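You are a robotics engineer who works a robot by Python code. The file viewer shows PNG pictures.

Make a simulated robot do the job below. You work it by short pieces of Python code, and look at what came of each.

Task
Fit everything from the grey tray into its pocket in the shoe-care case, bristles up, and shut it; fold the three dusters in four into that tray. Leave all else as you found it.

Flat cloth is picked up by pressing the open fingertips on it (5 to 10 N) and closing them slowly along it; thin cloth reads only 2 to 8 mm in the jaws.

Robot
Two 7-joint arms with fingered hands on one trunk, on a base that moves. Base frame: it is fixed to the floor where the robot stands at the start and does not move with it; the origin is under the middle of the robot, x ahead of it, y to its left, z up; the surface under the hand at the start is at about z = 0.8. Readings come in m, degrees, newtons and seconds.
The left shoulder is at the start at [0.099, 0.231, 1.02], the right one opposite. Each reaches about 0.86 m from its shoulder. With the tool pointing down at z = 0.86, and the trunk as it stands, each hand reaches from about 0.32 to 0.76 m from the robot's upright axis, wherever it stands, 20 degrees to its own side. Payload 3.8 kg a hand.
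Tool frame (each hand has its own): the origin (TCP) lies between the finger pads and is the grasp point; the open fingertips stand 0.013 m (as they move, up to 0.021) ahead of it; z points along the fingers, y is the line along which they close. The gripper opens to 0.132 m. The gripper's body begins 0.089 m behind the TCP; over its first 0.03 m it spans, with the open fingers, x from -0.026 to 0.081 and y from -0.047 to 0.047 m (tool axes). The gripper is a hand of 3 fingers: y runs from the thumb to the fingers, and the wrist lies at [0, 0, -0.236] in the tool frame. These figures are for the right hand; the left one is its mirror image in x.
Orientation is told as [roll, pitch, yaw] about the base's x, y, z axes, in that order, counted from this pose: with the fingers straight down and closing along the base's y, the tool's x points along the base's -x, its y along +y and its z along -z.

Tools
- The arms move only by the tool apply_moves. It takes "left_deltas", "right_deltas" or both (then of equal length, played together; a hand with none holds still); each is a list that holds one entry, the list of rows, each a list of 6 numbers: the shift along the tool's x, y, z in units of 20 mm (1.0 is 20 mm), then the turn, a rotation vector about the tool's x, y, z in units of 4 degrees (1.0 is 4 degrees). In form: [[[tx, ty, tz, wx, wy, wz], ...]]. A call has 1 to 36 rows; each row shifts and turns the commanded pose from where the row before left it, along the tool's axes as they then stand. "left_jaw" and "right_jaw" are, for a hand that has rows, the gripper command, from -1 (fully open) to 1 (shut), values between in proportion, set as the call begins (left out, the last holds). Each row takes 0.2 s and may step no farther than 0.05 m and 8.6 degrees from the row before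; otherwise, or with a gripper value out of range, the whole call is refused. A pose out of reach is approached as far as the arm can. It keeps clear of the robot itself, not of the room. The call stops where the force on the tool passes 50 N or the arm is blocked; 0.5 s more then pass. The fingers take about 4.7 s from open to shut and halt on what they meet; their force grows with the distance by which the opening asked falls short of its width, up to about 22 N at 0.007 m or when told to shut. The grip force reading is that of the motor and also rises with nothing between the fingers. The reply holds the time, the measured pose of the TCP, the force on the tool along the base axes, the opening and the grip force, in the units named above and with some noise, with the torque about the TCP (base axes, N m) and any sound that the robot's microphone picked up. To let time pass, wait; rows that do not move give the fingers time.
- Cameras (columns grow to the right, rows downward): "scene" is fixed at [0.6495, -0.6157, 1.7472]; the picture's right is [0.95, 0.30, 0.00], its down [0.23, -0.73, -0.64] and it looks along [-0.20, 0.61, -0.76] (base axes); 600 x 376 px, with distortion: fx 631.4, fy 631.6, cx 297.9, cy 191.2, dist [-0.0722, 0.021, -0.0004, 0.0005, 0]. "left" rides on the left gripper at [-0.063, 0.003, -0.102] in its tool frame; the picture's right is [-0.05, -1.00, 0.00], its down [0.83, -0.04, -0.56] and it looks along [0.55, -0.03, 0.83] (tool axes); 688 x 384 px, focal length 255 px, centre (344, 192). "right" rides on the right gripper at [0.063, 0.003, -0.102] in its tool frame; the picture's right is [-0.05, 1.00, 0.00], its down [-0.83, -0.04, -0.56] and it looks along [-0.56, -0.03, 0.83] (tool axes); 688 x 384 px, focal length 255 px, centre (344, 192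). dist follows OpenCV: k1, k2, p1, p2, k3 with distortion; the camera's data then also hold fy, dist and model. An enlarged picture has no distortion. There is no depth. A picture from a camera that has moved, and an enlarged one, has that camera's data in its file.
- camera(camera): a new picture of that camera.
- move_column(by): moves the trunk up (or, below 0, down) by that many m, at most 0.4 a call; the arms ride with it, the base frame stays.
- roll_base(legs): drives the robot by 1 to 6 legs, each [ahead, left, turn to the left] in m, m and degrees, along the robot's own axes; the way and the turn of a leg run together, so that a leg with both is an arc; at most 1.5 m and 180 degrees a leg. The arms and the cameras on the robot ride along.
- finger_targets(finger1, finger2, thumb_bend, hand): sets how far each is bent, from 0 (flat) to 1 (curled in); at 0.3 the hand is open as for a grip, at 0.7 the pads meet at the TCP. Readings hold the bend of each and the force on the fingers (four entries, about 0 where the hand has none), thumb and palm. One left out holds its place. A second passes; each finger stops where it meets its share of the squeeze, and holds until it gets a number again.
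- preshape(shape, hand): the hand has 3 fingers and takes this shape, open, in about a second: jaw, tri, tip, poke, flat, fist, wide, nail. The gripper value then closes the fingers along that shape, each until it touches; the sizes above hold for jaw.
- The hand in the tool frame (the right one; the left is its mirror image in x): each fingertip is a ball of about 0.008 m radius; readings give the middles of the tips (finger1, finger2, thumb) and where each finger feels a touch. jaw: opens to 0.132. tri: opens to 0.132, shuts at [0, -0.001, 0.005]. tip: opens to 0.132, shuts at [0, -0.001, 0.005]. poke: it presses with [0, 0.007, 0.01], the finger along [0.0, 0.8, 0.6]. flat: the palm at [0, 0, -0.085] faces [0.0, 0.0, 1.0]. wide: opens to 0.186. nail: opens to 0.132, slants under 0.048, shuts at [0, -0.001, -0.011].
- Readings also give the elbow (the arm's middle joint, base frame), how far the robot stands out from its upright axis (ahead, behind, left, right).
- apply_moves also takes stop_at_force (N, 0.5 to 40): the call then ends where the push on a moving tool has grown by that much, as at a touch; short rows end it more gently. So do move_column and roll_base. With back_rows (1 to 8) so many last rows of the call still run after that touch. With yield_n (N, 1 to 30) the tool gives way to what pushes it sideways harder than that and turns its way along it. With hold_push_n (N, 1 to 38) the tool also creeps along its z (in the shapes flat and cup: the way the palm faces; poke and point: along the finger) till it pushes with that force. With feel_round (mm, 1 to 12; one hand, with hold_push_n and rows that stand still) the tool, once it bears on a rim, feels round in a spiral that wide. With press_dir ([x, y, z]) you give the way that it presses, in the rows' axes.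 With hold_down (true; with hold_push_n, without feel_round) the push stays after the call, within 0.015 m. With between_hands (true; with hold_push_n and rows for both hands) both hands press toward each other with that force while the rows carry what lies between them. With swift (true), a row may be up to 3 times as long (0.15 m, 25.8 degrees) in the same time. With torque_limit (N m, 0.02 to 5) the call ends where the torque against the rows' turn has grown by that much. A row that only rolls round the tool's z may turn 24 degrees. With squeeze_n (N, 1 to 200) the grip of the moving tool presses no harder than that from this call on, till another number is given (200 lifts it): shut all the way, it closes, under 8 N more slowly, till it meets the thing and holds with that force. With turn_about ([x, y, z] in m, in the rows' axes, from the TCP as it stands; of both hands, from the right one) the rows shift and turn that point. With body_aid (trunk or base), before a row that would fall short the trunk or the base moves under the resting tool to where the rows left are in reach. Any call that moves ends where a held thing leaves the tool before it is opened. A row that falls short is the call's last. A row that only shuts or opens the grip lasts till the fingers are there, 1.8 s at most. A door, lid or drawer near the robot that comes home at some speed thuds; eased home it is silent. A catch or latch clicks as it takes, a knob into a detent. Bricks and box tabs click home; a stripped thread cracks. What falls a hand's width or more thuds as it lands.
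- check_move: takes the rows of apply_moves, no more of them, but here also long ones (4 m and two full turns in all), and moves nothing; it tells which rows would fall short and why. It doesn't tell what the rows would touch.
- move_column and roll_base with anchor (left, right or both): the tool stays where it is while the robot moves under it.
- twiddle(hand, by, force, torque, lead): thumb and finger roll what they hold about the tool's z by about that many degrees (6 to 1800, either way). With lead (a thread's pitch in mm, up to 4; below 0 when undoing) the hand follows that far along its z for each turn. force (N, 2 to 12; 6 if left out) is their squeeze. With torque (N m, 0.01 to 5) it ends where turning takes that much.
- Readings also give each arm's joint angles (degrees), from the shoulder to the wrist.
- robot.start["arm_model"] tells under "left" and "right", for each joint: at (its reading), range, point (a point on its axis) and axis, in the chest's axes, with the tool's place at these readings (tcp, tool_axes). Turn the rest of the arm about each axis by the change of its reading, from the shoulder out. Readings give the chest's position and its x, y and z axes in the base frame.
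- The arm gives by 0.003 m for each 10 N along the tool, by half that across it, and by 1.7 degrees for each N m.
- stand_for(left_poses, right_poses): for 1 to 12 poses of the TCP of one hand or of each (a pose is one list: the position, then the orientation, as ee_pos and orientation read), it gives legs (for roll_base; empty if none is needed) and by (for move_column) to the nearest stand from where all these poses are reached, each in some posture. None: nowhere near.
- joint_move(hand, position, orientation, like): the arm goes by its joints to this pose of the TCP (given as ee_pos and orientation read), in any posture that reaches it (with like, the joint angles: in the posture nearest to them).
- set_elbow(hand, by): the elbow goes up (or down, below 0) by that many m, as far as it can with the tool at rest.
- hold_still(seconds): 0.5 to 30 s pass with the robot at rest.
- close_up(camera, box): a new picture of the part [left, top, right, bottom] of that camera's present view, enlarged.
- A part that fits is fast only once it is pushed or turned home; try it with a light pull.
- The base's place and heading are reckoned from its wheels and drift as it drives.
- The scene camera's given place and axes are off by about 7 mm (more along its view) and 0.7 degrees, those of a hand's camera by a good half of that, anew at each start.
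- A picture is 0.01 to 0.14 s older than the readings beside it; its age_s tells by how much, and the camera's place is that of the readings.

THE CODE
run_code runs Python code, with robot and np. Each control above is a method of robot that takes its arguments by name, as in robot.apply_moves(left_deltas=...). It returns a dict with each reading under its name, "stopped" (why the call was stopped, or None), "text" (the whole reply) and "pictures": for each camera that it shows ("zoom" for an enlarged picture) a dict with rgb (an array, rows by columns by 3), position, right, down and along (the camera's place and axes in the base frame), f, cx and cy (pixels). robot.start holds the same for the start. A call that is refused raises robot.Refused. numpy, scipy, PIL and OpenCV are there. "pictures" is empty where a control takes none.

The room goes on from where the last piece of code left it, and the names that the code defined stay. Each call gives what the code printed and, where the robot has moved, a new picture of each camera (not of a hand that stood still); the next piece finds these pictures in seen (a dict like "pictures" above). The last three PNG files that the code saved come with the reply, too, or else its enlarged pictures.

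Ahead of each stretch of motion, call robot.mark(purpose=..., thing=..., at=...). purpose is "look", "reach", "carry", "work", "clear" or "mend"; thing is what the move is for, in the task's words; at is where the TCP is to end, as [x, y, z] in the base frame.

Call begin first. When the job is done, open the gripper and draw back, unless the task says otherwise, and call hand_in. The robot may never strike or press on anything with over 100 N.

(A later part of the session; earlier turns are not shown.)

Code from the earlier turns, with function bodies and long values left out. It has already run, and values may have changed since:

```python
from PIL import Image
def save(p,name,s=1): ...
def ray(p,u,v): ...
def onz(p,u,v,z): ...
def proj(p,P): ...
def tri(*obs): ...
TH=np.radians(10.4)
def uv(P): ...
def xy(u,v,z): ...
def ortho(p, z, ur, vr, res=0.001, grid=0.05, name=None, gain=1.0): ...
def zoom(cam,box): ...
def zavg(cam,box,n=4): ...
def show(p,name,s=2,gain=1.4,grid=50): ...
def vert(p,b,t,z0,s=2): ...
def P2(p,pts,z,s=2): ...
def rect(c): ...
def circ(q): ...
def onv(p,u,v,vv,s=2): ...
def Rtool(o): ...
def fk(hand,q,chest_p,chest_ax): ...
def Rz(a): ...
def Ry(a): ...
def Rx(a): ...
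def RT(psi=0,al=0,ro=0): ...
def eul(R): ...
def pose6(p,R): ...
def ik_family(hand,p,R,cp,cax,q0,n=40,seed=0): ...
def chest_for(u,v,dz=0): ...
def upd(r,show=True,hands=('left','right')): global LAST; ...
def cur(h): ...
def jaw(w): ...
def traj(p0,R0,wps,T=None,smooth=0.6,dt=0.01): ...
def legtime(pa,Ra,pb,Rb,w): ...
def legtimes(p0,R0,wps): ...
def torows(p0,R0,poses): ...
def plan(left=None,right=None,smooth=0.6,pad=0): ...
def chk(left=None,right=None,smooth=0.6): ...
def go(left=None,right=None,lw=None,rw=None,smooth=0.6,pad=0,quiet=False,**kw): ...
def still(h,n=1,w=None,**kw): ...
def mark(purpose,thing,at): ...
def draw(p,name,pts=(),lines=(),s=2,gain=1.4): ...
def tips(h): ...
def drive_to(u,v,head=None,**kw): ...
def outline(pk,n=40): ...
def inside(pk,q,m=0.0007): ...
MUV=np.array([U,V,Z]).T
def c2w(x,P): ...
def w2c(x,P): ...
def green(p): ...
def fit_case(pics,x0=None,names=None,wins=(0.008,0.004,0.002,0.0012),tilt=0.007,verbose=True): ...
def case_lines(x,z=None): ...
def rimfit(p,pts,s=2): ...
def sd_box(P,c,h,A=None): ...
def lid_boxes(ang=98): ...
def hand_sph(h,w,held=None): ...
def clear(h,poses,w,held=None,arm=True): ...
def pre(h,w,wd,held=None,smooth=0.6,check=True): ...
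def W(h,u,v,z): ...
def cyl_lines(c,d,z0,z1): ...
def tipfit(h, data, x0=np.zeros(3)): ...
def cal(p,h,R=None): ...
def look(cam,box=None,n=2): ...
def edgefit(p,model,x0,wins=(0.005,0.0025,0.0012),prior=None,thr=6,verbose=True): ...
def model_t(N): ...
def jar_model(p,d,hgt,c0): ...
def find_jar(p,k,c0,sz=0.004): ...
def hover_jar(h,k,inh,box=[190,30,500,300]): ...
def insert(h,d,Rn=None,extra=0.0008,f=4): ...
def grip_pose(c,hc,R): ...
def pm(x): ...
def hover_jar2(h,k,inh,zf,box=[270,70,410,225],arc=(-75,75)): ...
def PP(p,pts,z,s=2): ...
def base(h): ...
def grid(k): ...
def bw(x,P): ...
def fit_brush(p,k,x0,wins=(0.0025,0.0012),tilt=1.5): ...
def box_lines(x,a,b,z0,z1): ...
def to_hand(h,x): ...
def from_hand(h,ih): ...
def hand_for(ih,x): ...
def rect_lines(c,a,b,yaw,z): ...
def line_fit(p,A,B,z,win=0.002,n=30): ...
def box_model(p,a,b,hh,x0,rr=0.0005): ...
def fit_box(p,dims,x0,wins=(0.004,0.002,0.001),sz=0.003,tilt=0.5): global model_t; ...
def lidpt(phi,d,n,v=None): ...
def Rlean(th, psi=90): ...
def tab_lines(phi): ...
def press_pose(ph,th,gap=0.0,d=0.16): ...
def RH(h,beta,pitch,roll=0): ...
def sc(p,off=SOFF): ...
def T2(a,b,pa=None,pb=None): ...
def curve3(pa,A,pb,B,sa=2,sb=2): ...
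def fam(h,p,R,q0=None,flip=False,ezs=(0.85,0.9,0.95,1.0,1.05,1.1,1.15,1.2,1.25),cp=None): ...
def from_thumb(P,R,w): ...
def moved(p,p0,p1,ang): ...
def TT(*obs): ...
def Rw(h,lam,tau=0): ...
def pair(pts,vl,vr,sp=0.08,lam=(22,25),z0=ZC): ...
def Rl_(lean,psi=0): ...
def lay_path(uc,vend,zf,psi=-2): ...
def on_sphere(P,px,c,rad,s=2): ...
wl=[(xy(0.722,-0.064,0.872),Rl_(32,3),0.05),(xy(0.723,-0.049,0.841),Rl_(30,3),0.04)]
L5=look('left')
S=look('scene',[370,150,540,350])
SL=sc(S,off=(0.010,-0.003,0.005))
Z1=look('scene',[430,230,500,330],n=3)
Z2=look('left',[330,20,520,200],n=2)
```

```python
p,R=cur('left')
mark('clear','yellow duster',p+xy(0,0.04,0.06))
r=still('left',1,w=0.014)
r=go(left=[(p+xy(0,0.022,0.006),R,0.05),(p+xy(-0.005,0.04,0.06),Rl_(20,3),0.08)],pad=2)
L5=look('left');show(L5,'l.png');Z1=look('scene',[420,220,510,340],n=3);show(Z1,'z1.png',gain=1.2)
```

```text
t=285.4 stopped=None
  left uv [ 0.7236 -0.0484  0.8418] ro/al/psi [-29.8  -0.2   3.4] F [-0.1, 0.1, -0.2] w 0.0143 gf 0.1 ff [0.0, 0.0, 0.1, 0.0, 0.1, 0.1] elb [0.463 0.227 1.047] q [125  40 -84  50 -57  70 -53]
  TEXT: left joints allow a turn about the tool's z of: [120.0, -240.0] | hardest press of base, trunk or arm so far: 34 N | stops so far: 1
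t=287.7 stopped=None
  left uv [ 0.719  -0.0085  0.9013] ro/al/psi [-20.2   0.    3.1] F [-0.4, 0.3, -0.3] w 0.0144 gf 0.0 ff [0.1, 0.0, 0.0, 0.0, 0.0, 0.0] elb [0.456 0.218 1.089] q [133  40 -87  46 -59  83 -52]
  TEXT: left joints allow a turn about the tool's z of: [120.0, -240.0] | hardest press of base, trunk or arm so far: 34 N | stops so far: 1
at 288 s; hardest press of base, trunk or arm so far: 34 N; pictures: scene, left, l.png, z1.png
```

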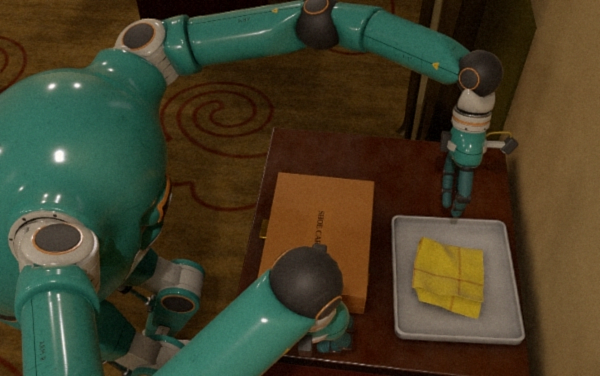

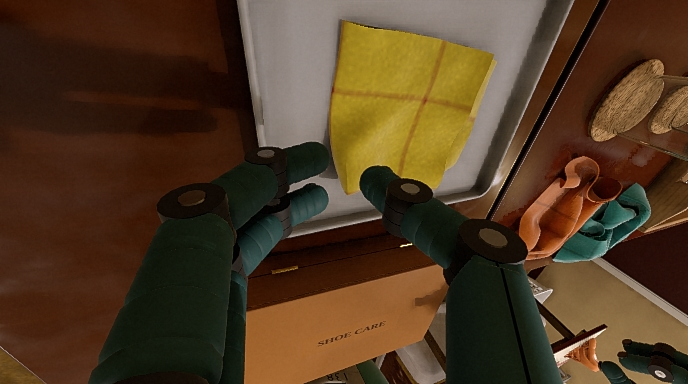

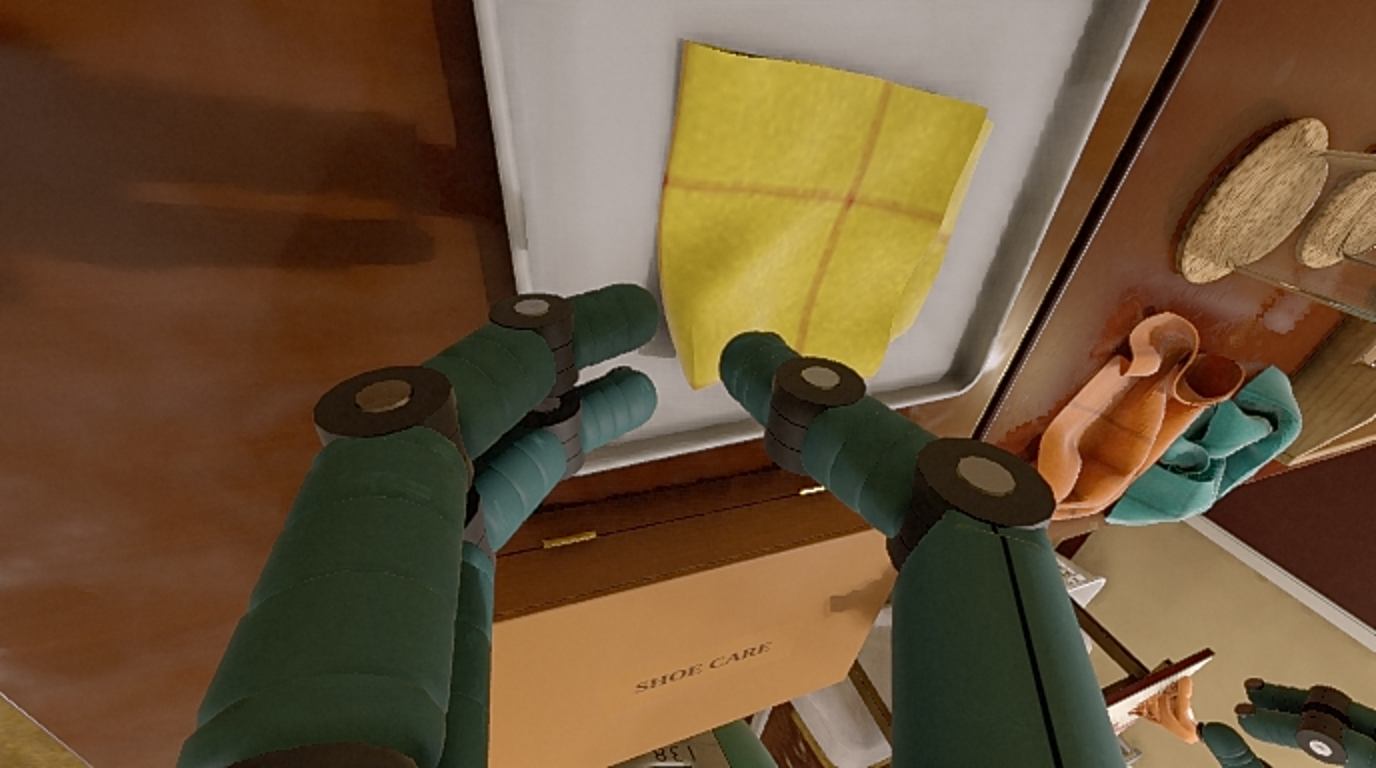

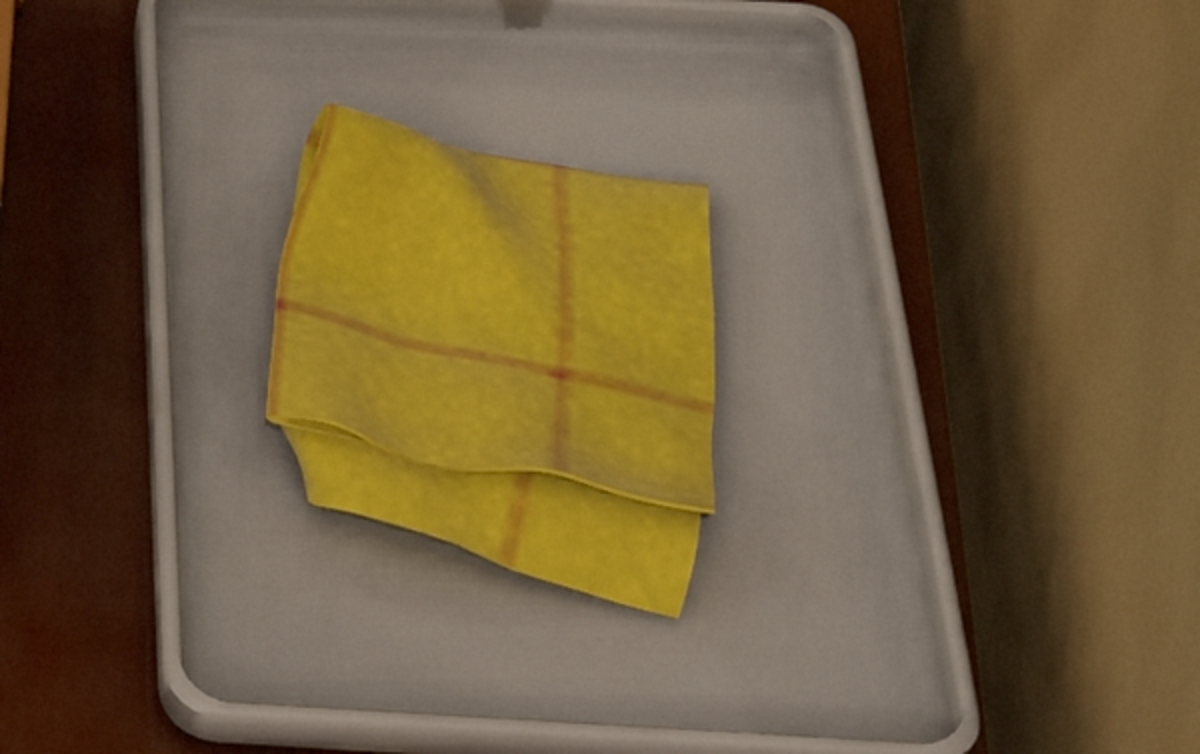

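```python
ZLs=sc(Z1,off=(0.010,-0.003,0.005))
for n,a,b in [('top far corner',(715,513),(987,108)),('low far corner',(680,617),(993,123)),('top stripe end',(560,470),(943,217)),('low stripe end',(512,567),(947,240)),('cross',(561,374),(849,202)),('crease far',(709,186),(686,41)),('crease stripe',(560,167),(666,184)),('crease near',(331,104),(696,389)),('low near',(308,502),(892,340)),('top side stripe',(713,408),(888,83))]:
    X,e=tri((ZLs,a[0]/2,a[1]/2),(L5,b[0]/2,b[1]/2));print(n,np.round(uv(X),4),e)
Z2=look('left',[400,30,520,200],n=3);show(Z2,'z2.png',gain=1.2)
```

```text
top far corner [ 0.7779 -0.1536  0.8259] [0.0013, 0.0013]
low far corner [ 0.7715 -0.1774  0.81  ] [0.0005, 0.0005]
top stripe end [ 0.737  -0.1476  0.8294] [0.0005, 0.0005]
low stripe end [ 0.7243 -0.1706  0.8157] [0.0022, 0.0022]
cross [ 0.7402 -0.1084  0.8172] [0.0014, 0.0014]
crease far [ 0.7867 -0.0346  0.8117] [0.0013, 0.0013]
crease stripe [ 0.7438 -0.0321  0.8108] [0.0016, 0.0016]
crease near [ 0.6733 -0.0404  0.8411] [0.001, 0.001]
low near [ 0.6712 -0.1581  0.8161] [0.0005, 0.0005]
top side stripe [ 0.7822 -0.1132  0.8152] [0.0014, 0.0014]
at 288 s; hardest press of base, trunk or arm so far: 34 N; pictures: z2.png
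```

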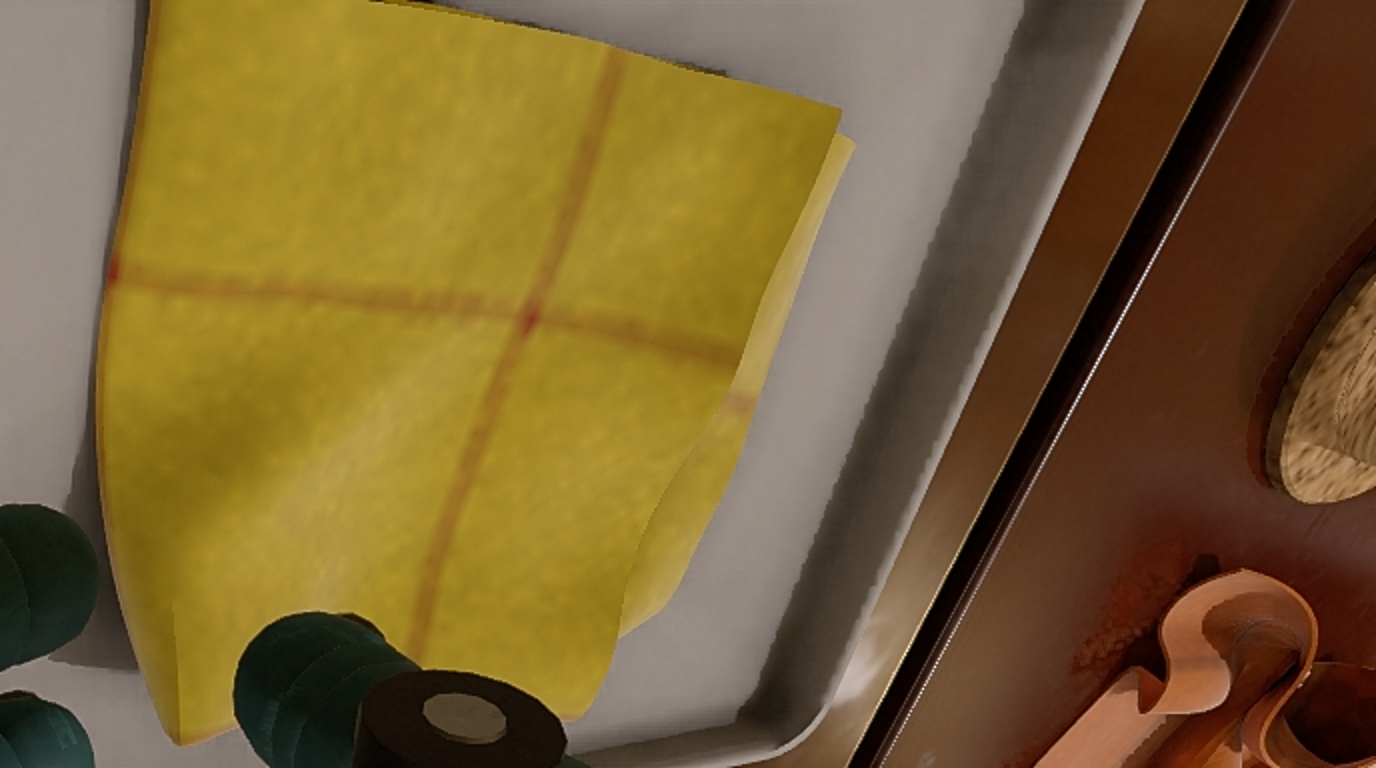

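```python
Z3=look('scene',[408,280,494,324],n=8);show(Z3,'z3.png',gain=1.3)
Z4=look('left',[330,10,510,70],n=6);show(Z4,'z4.png',gain=1.3)
```

```text
at 288 s; hardest press of base, trunk or arm so far: 34 N; pictures: z3.png, z4.png
```

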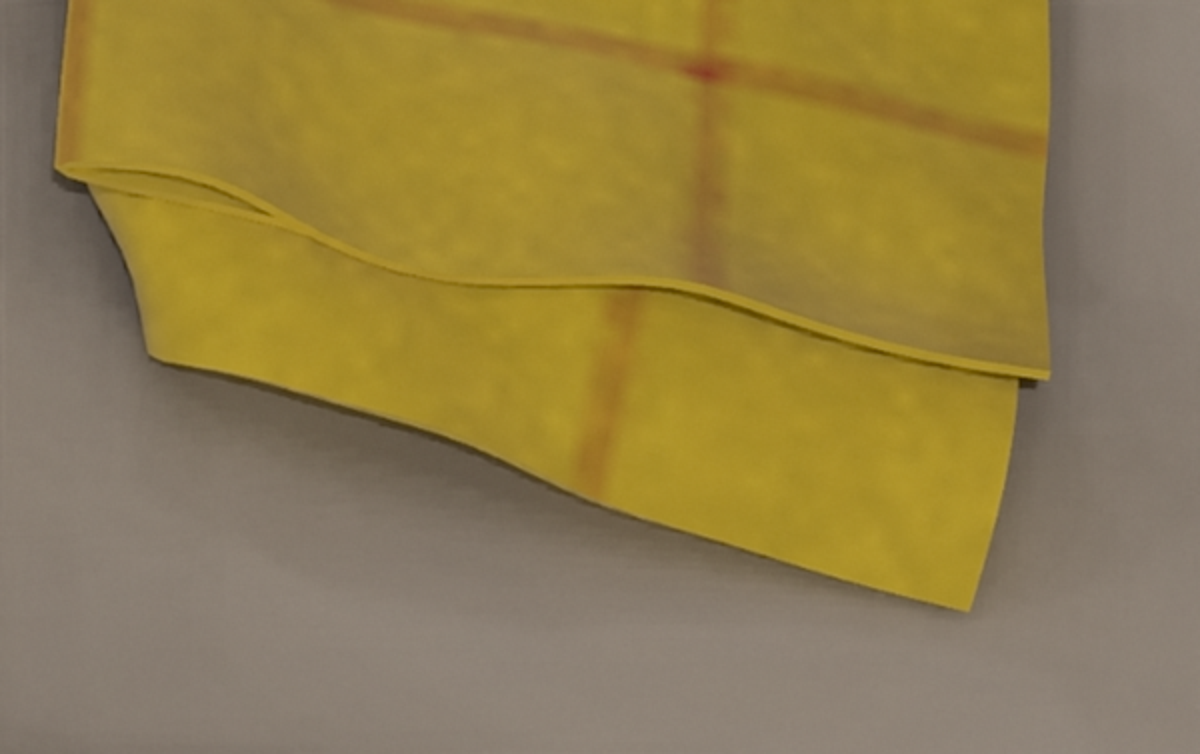

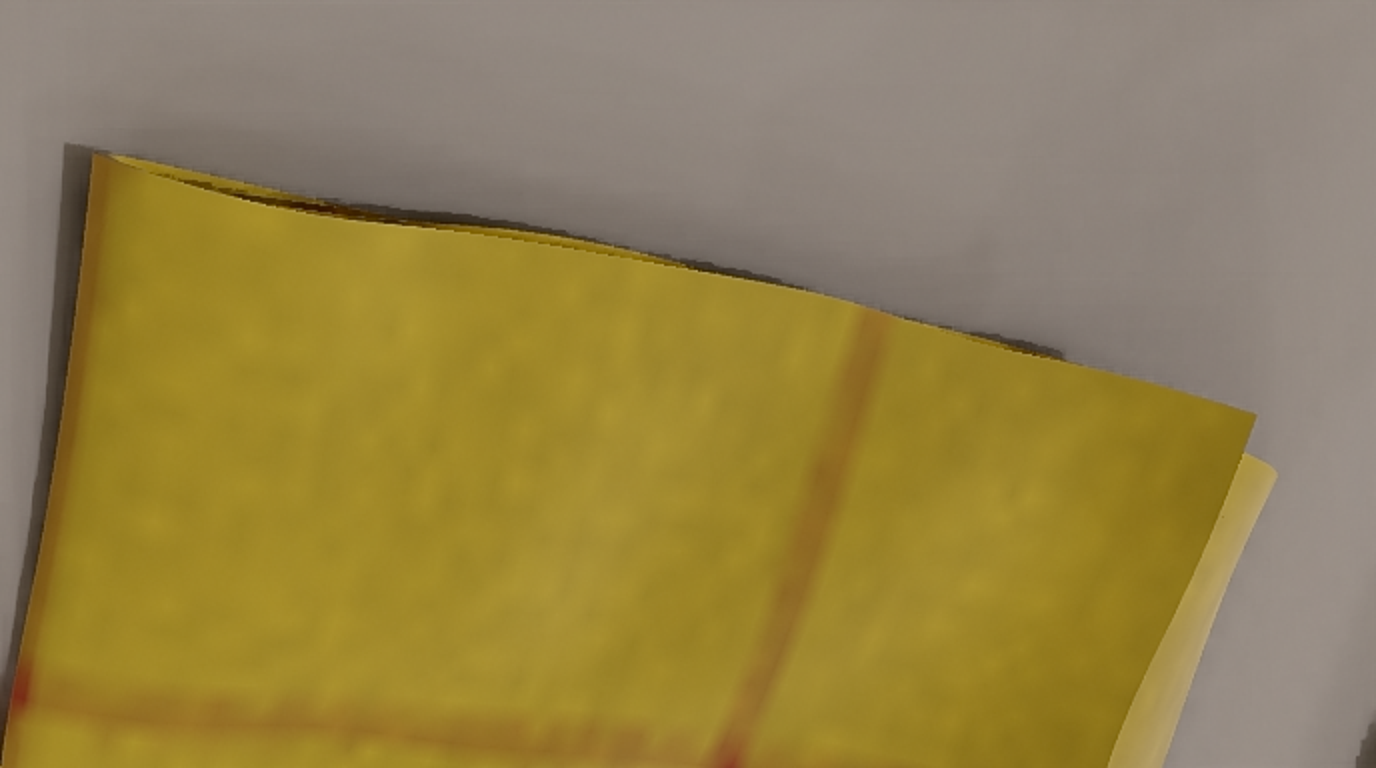

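```python
def cam_at(P,h,p1,R1):
    p0,R0=cur(h);M=R1@R0.T;q=dict(P);q['position']=M@(np.array(P['position'])-p0)+p1
    for k in ('right','down','along'): q[k]=M@np.array(P[k])
    return q
for nm,p1,R1,pxs in [('h103',xy(0.73,-0.1313,0.9118),Rl_(34.2,3.1),[(535,148),(597,292),(655,118),(710,128)]),
                     ('h086',xy(0.7217,-0.0856,0.8949),Rl_(33.1,2.8),[(670,90),(645,180),(652,275),(698,78),(722,72),(765,68),(790,82)]),
                     ('h033',xy(0.7238,-0.0482,0.8419),Rl_(29.8,3.4),[(765,88),(720,185),(690,260),(992,132)])]:
    C=cam_at(L5,'left',p1,R1)
    for px in pxs:
        X=onz(C,px[0]/2,px[1]/2,0.811);print(nm,px,np.round(uv(X),3),round(float(np.linalg.norm(X-p1-0.004*R1[:,2])),3))
```

```text
h103 (535, 148) [ 0.763 -0.135  0.811] 0.103
h103 (597, 292) [ 0.708 -0.158  0.811] 0.103
h103 (655, 118) [ 0.774 -0.181  0.811] 0.117
h103 (710, 128) [ 0.771 -0.207  0.811] 0.129
h086 (670, 90) [ 0.775 -0.128  0.811] 0.105
h086 (645, 180) [ 0.747 -0.12   0.811] 0.09
h086 (652, 275) [ 0.712 -0.125  0.811] 0.089
h086 (698, 78) [ 0.779 -0.139  0.811] 0.111
h086 (722, 72) [ 0.782 -0.149  0.811] 0.117
h086 (765, 68) [ 0.784 -0.168  0.811] 0.129
h086 (790, 82) [ 0.781 -0.181  0.811] 0.136
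h033 (765, 88) [ 0.782 -0.082  0.811] 0.072
h033 (720, 185) [ 0.76  -0.072  0.811] 0.05
h033 (690, 260) [ 0.74  -0.065  0.811] 0.035
h033 (992, 132) [ 0.776 -0.181  0.811] 0.144
at 288 s; hardest press of base, trunk or arm so far: 34 N; pictures: none, as the robot has not moved
```

```python
def RS(h,beta,pitch,up='thumb'):
    "fingers point along heading beta, pitch down; closing axis in the vertical plane"
    z=np.array([np.cos(np.radians(beta))*np.cos(np.radians(pitch)),np.sin(np.radians(beta))*np.cos(np.radians(pitch)),-np.sin(np.radians(pitch))])
    side=np.array([-np.sin(np.radians(beta)),np.cos(np.radians(beta)),0]);y=np.cross(z,side)
    if (y[2]>0)==(up=='thumb'): y=-y
    return Rz(np.degrees(TH))@np.c_[np.cross(y,z),y,z]
Rv=RS('right',68,32,'fingers');print(np.round(Rv.T@MUV,2))
wr=[(xy(0.58,-0.30,0.96),RT(-60,30),0.12,36),(xy(0.655,-0.27,0.89),Rv,0.10,36)]
cm=chk(right=wr)
fam('right',wr[-1][0],Rv)
B,P,rows=plan(right=wr);print(clear('right',P['right'],0.02))
```

```text
[[-0.93  0.37  0.  ]
 [ 0.2   0.49  0.85]
 [ 0.32  0.79 -0.53]]
17 rows: every row is in reach
right fingertips at the last pose, as now bent (base frame): [[0.684, -0.132, 0.901], [0.707, -0.137, 0.901], [0.692, -0.153, 0.874]]
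    [ 67  54   7  90  95 -86 -40] [ 0.33 -0.49  0.85]
    [ 67  67  -8  90 109 -72 -43] [ 0.32 -0.53  0.9 ]
    [ 71  78 -23  91 122 -61 -49] [ 0.3  -0.55  0.95]
    [ 83  86 -44  91 135 -53 -57] [ 0.3  -0.56  1.  ]
    [105  91 -76  92 151 -46 -68] [ 0.3  -0.56  1.05]
    [ 127   91 -104   92  164  -43  -78] [ 0.3  -0.55  1.09]
{'lid': (0.099, 15, (0.01, 0.02, 0.0)), 'wall': (0.17, 16, (-0.01, 0.02, 0.0)), 'glass': (0.034, 16, (-0.03, 0.0, -0.09)), 'forearm': (0.264, 16, [0.31, -0.54, 1.11]), 'reach': 0.528}
at 288 s; hardest press of base, trunk or arm so far: 34 N; pictures: scene
```

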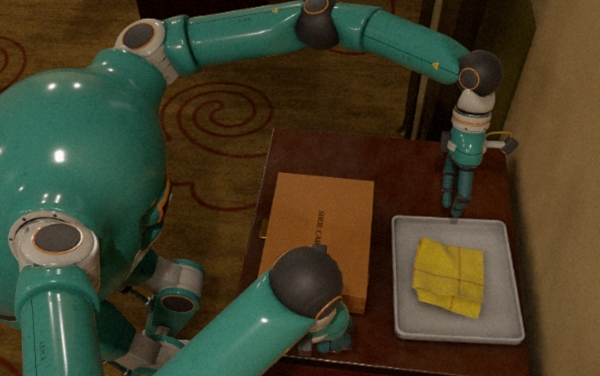

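```python
wr=[(xy(0.58,-0.30,0.96),RT(-60,30),0.12,36),(xy(0.648,-0.268,0.888),Rv,0.10,36)]
mark('look','yellow duster',wr[-1][0])
r=go(right=wr)
R6=look('right');show(R6,'r.png')
c=proj(R6,xy(0.72,-0.14,0.82));print(c)
Z6=look('right',[max(0,c[0]-70),max(0,c[1]-75),c[0]+70,c[1]+75],n=4);show(Z6,'z6.png',gain=1.5)
```

```text
t=291.4 stopped=None
  right uv [ 0.6479 -0.2674  0.8889] ro/al/psi [ 58.3   0.  -21.8] F [0.4, -0.2, -0.4] w 0.0166 gf 0.0 ff [0.0, 0.0, 0.0, 0.1, 0.0, 0.0] elb [ 0.297 -0.562  0.972] q [ 74  82 -31  93 128 -56 -52]
  TEXT: right joints allow a turn about the tool's z of: [240.0, -130.0] | hardest press of base, trunk or arm so far: 34 N | stops so far: 1
[358.5547 114.9093]
at 291 s; hardest press of base, trunk or arm so far: 34 N; pictures: scene, right, r.png, z6.png
```

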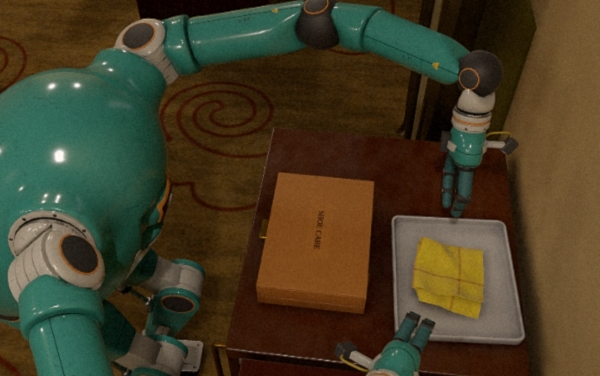

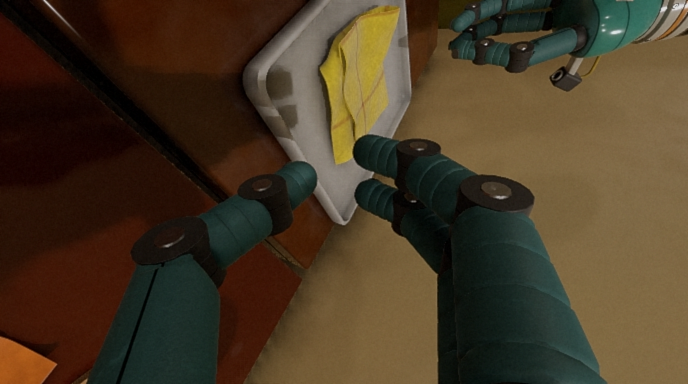

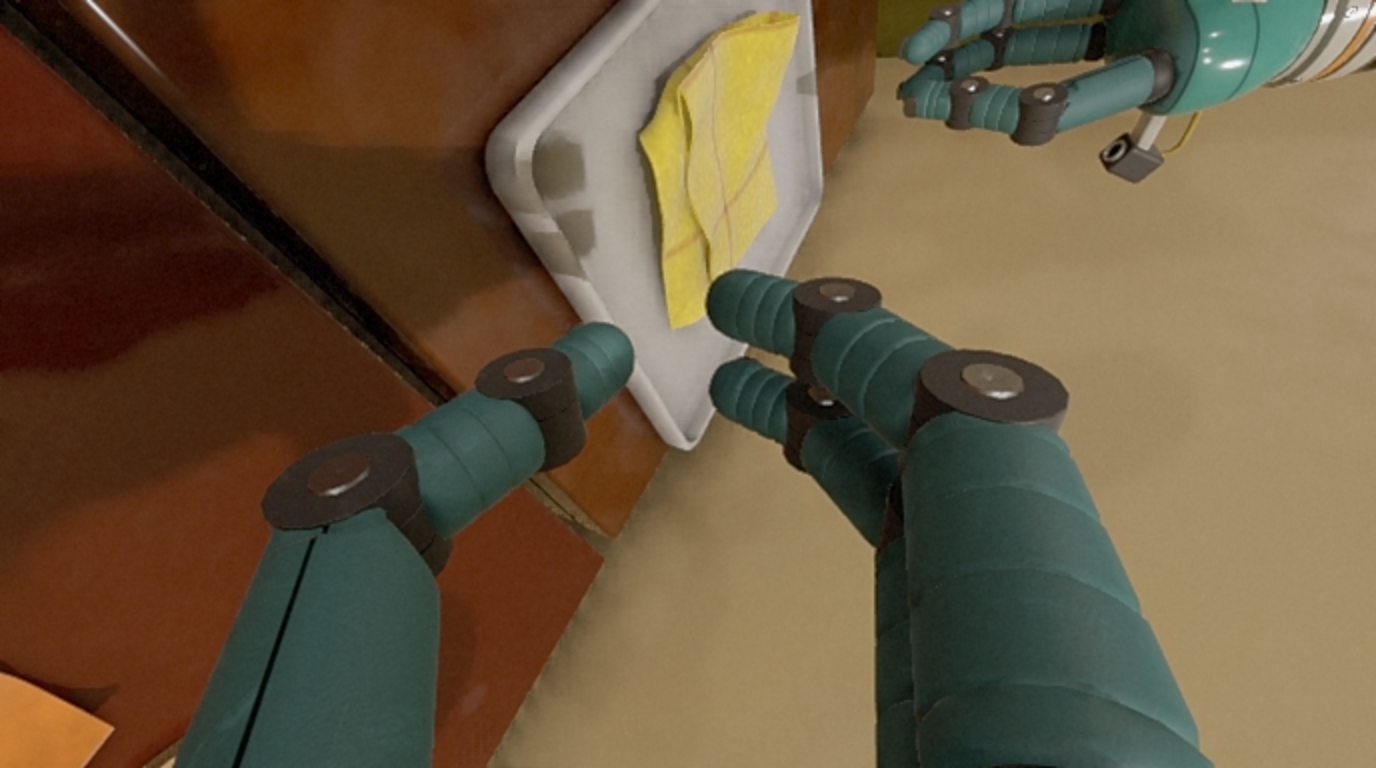

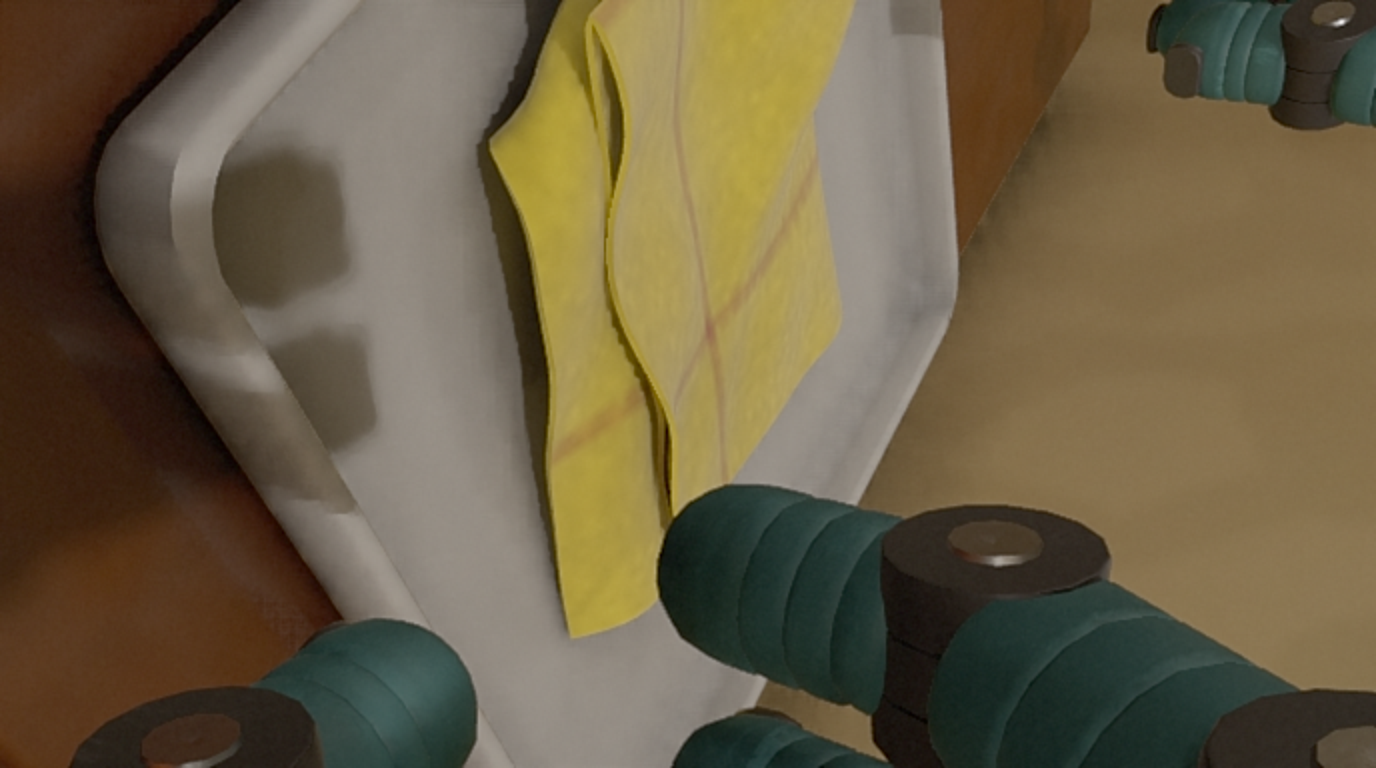

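```python
Z6=look('right',[300,0,410,170],n=6);im=show(Z6,'z6.png',s=2,gain=1.7);im.crop((400,0,980,768)).rotate(90,expand=True).resize((1536,1160),Image.BICUBIC).save('z6.png')
Z7=look('right',[305,40,375,110],n=8);im=show(Z7,'z7.png',s=2,gain=2.0);im.crop((300,0,1076,768)).rotate(90,expand=True).save('z7.png')
```

```text
at 291 s; hardest press of base, trunk or arm so far: 34 N; pictures: z6.png, z7.png
```

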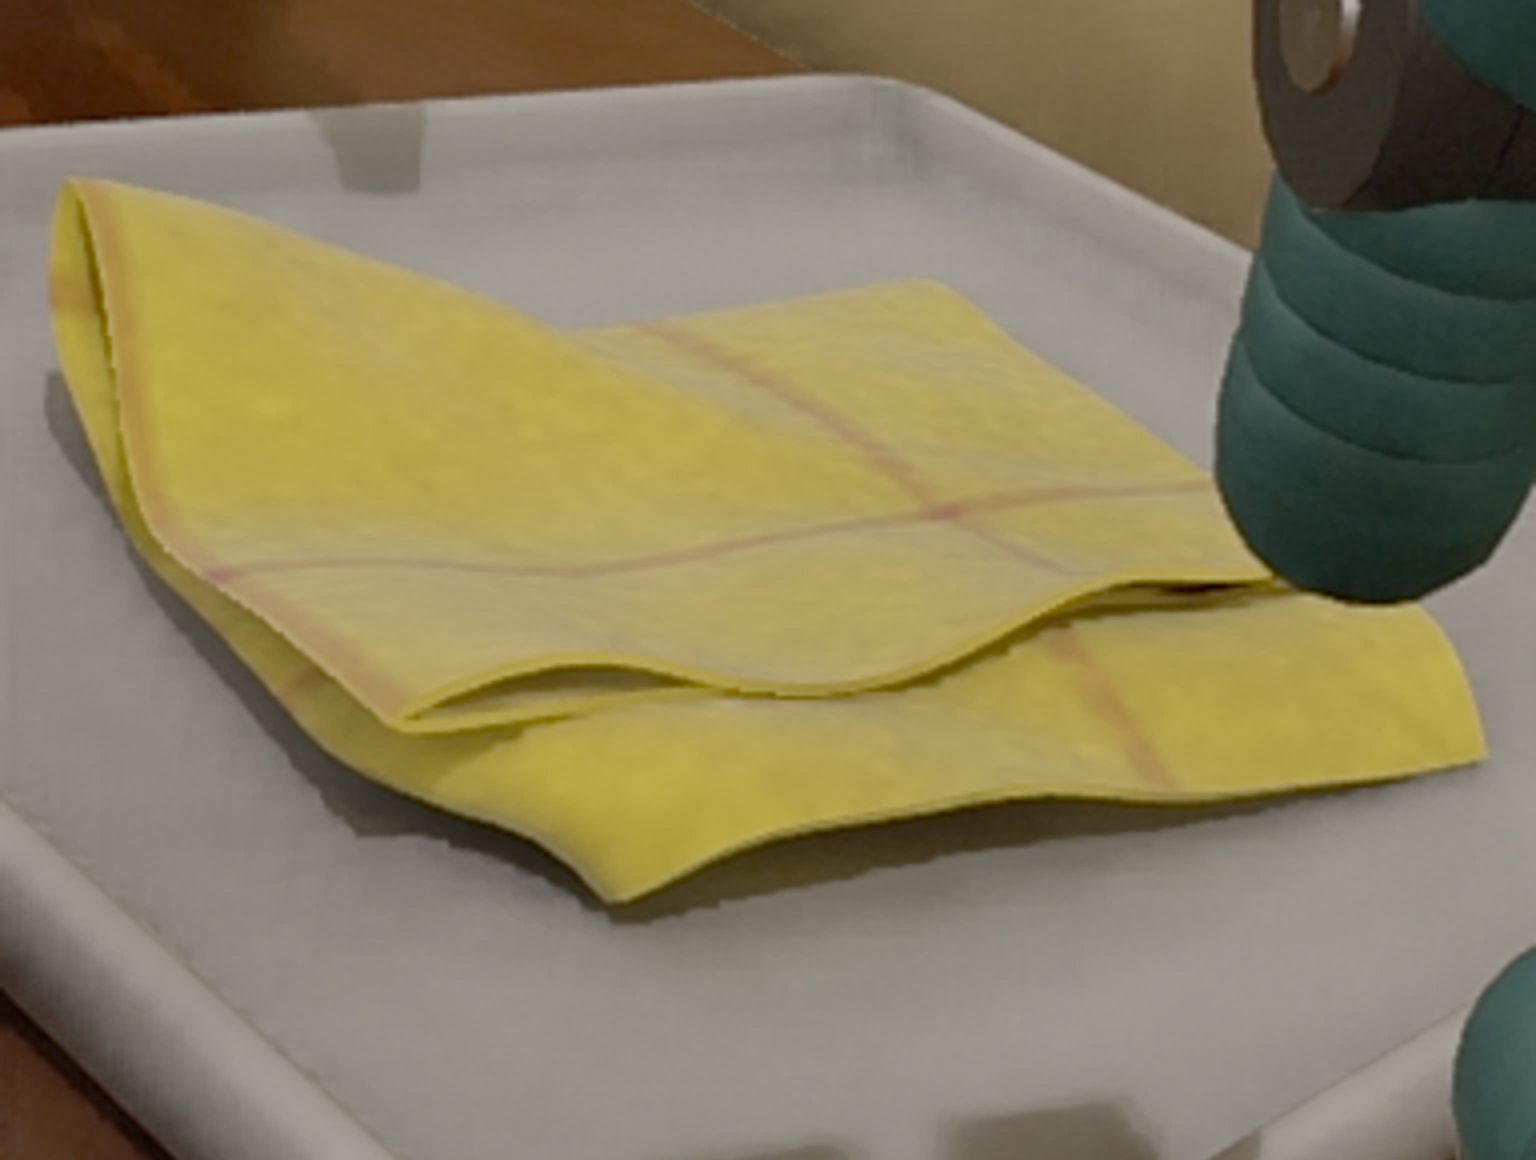

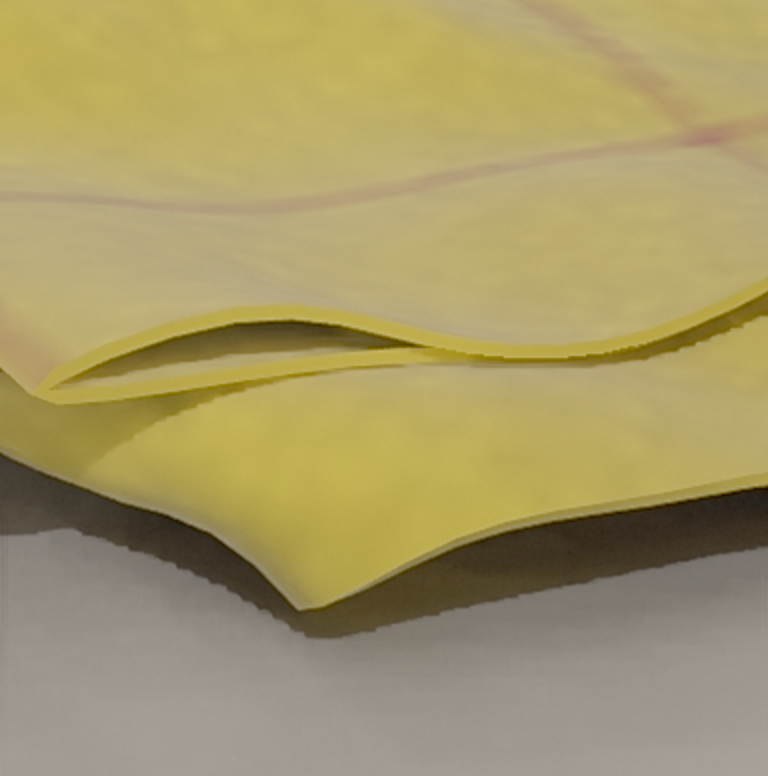

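```python
pt=xy(0.729,-0.0675,0.835)
mark('mend','yellow duster',pt)
r=drive_to(0.086,-0.049,anchor='both')
wl=[(xy(0.727,-0.06,0.875),RT(-4,0),0.08),(pt,RT(-4,0),0.05)]
cm=chk(left=wl)
Sx=look('scene');L5=look('left');show(L5,'l.png')
```

```text
t=292.8 stopped=None
  left uv [ 0.7189 -0.0088  0.9018] ro/al/psi [-20.2   0.    3.1] F [-0.1, 0.2, 0.1] w 0.0144 gf 0.2 ff [0.1, 0.1, 0.0, 0.0, 0.1, 0.1] elb [0.488 0.266 1.101] q [134  48 -87  66 -60  78 -42]
  right uv [ 0.6477 -0.2675  0.8883] ro/al/psi [ 58.3   0.1 -22. ] F [0.3, -0.1, -0.3] w 0.0166 gf 0.0 ff [0.0, 0.0, 0.0, 0.0, 0.0, 0.0] elb [ 0.303 -0.581  0.996] q [ 62  91 -24 104 133 -50 -52]
  TEXT: hardest press of base, trunk or arm so far: 34 N | stops so far: 1
base [ 0.0839 -0.0433  0.    ] 10.9 chest [ 0.1399 -0.0433  1.0046]
11 rows: every row is in reach
left fingertips at the last pose, as now bent (base frame): [[0.74, 0.081, 0.83], [0.716, 0.079, 0.83], [0.731, 0.049, 0.831]]
at 293 s; hardest press of base, trunk or arm so far: 34 N; pictures: scene, l.png
```

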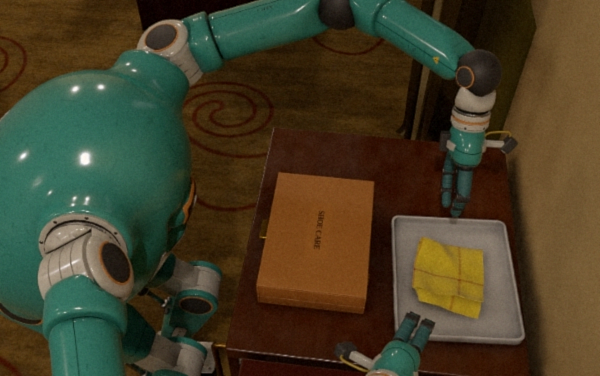

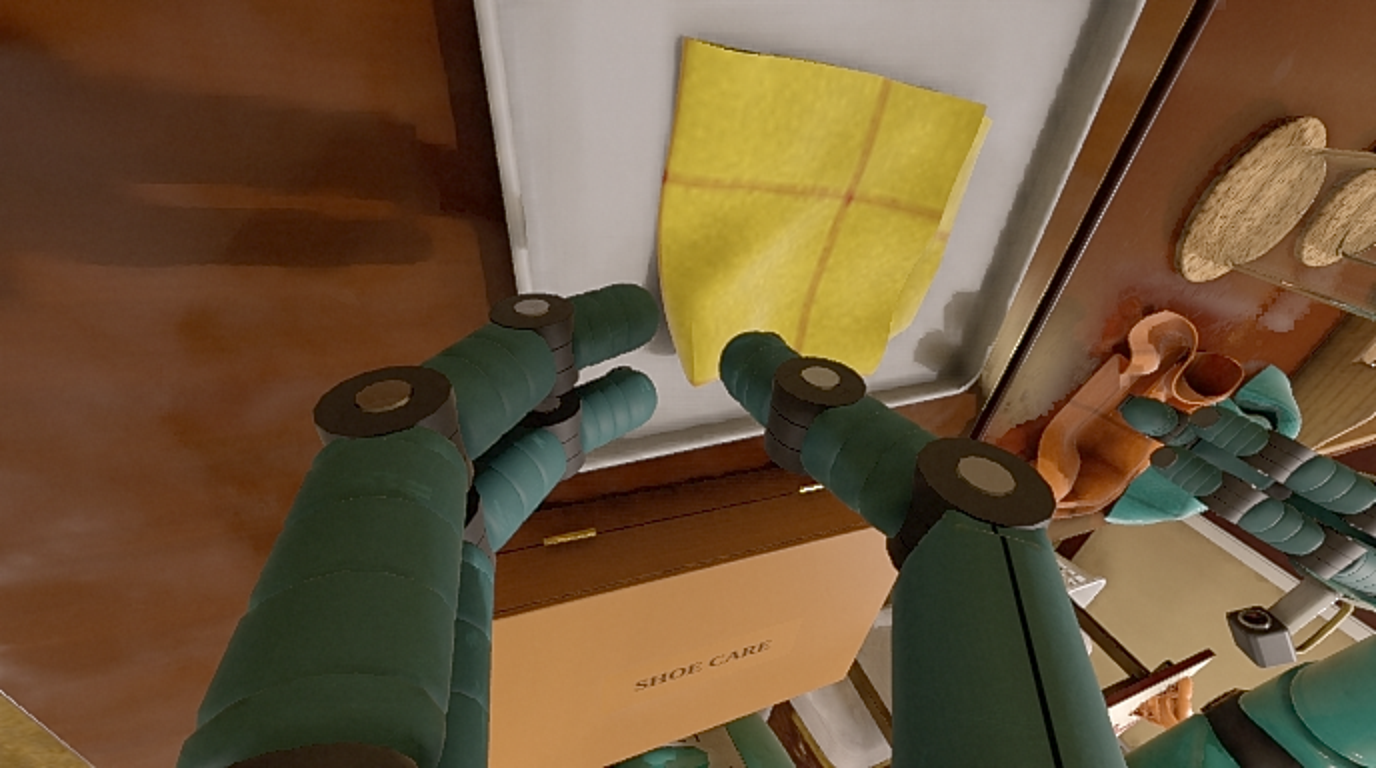

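```python
r=go(left=wl,lw=0.028)
r=still('left',5,hold_push_n=6)
L5=look('left');show(L5,'l.png');print([np.round(uv(t),4) for t in tips('left')])
def rview(name='z6.png',box=(290,0,420,190),gain=1.7,n=2):
    Z6=look('right',list(box),n=n);im=show(Z6,name,s=2,gain=gain);im.crop((300,0,1076,768)).rotate(90,expand=True).resize((1152,1164),Image.BICUBIC).save(name);return Z6
Z6=rview()
```

```text
t=295.2 stopped=None
  left uv [ 0.7286 -0.0675  0.8354] ro/al/psi [-0.3 -0.2 -4. ] F [0.0, 0.0, -0.6] w 0.0278 gf 0.0 ff [0.0, 0.0, 0.0, 0.0, 0.1, 0.0] elb [0.496 0.124 1.072] q [135  22 -94  40 -69  88 -49]
  TEXT: left joints allow a turn about the tool's z of: [120.0, -230.0] | hardest press of base, trunk or arm so far: 34 N | stops so far: 1
t=296.6 stopped=None
  left uv [ 0.7289 -0.0677  0.8272] ro/al/psi [-0.4 -0.4 -3.9] F [-0.6, 0.4, 7.1] w 0.0285 gf 0.0 ff [0.0, 0.0, 0.0, 0.1, 0.0, 0.0] elb [0.498 0.124 1.068] q [134  22 -94  40 -69  87 -49]
  TEXT: left joints allow a turn about the tool's z of: [120.0, -230.0] | hardest press of base, trunk or arm so far: 34 N | stops so far: 1
[array([ 0.7429, -0.0469,  0.8217]), array([ 0.7188, -0.0453,  0.8219]), array([ 0.7272, -0.0904,  0.8234])]
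at 297 s; hardest press of base, trunk or arm so far: 34 N; pictures: scene, left, l.png, z6.png
```

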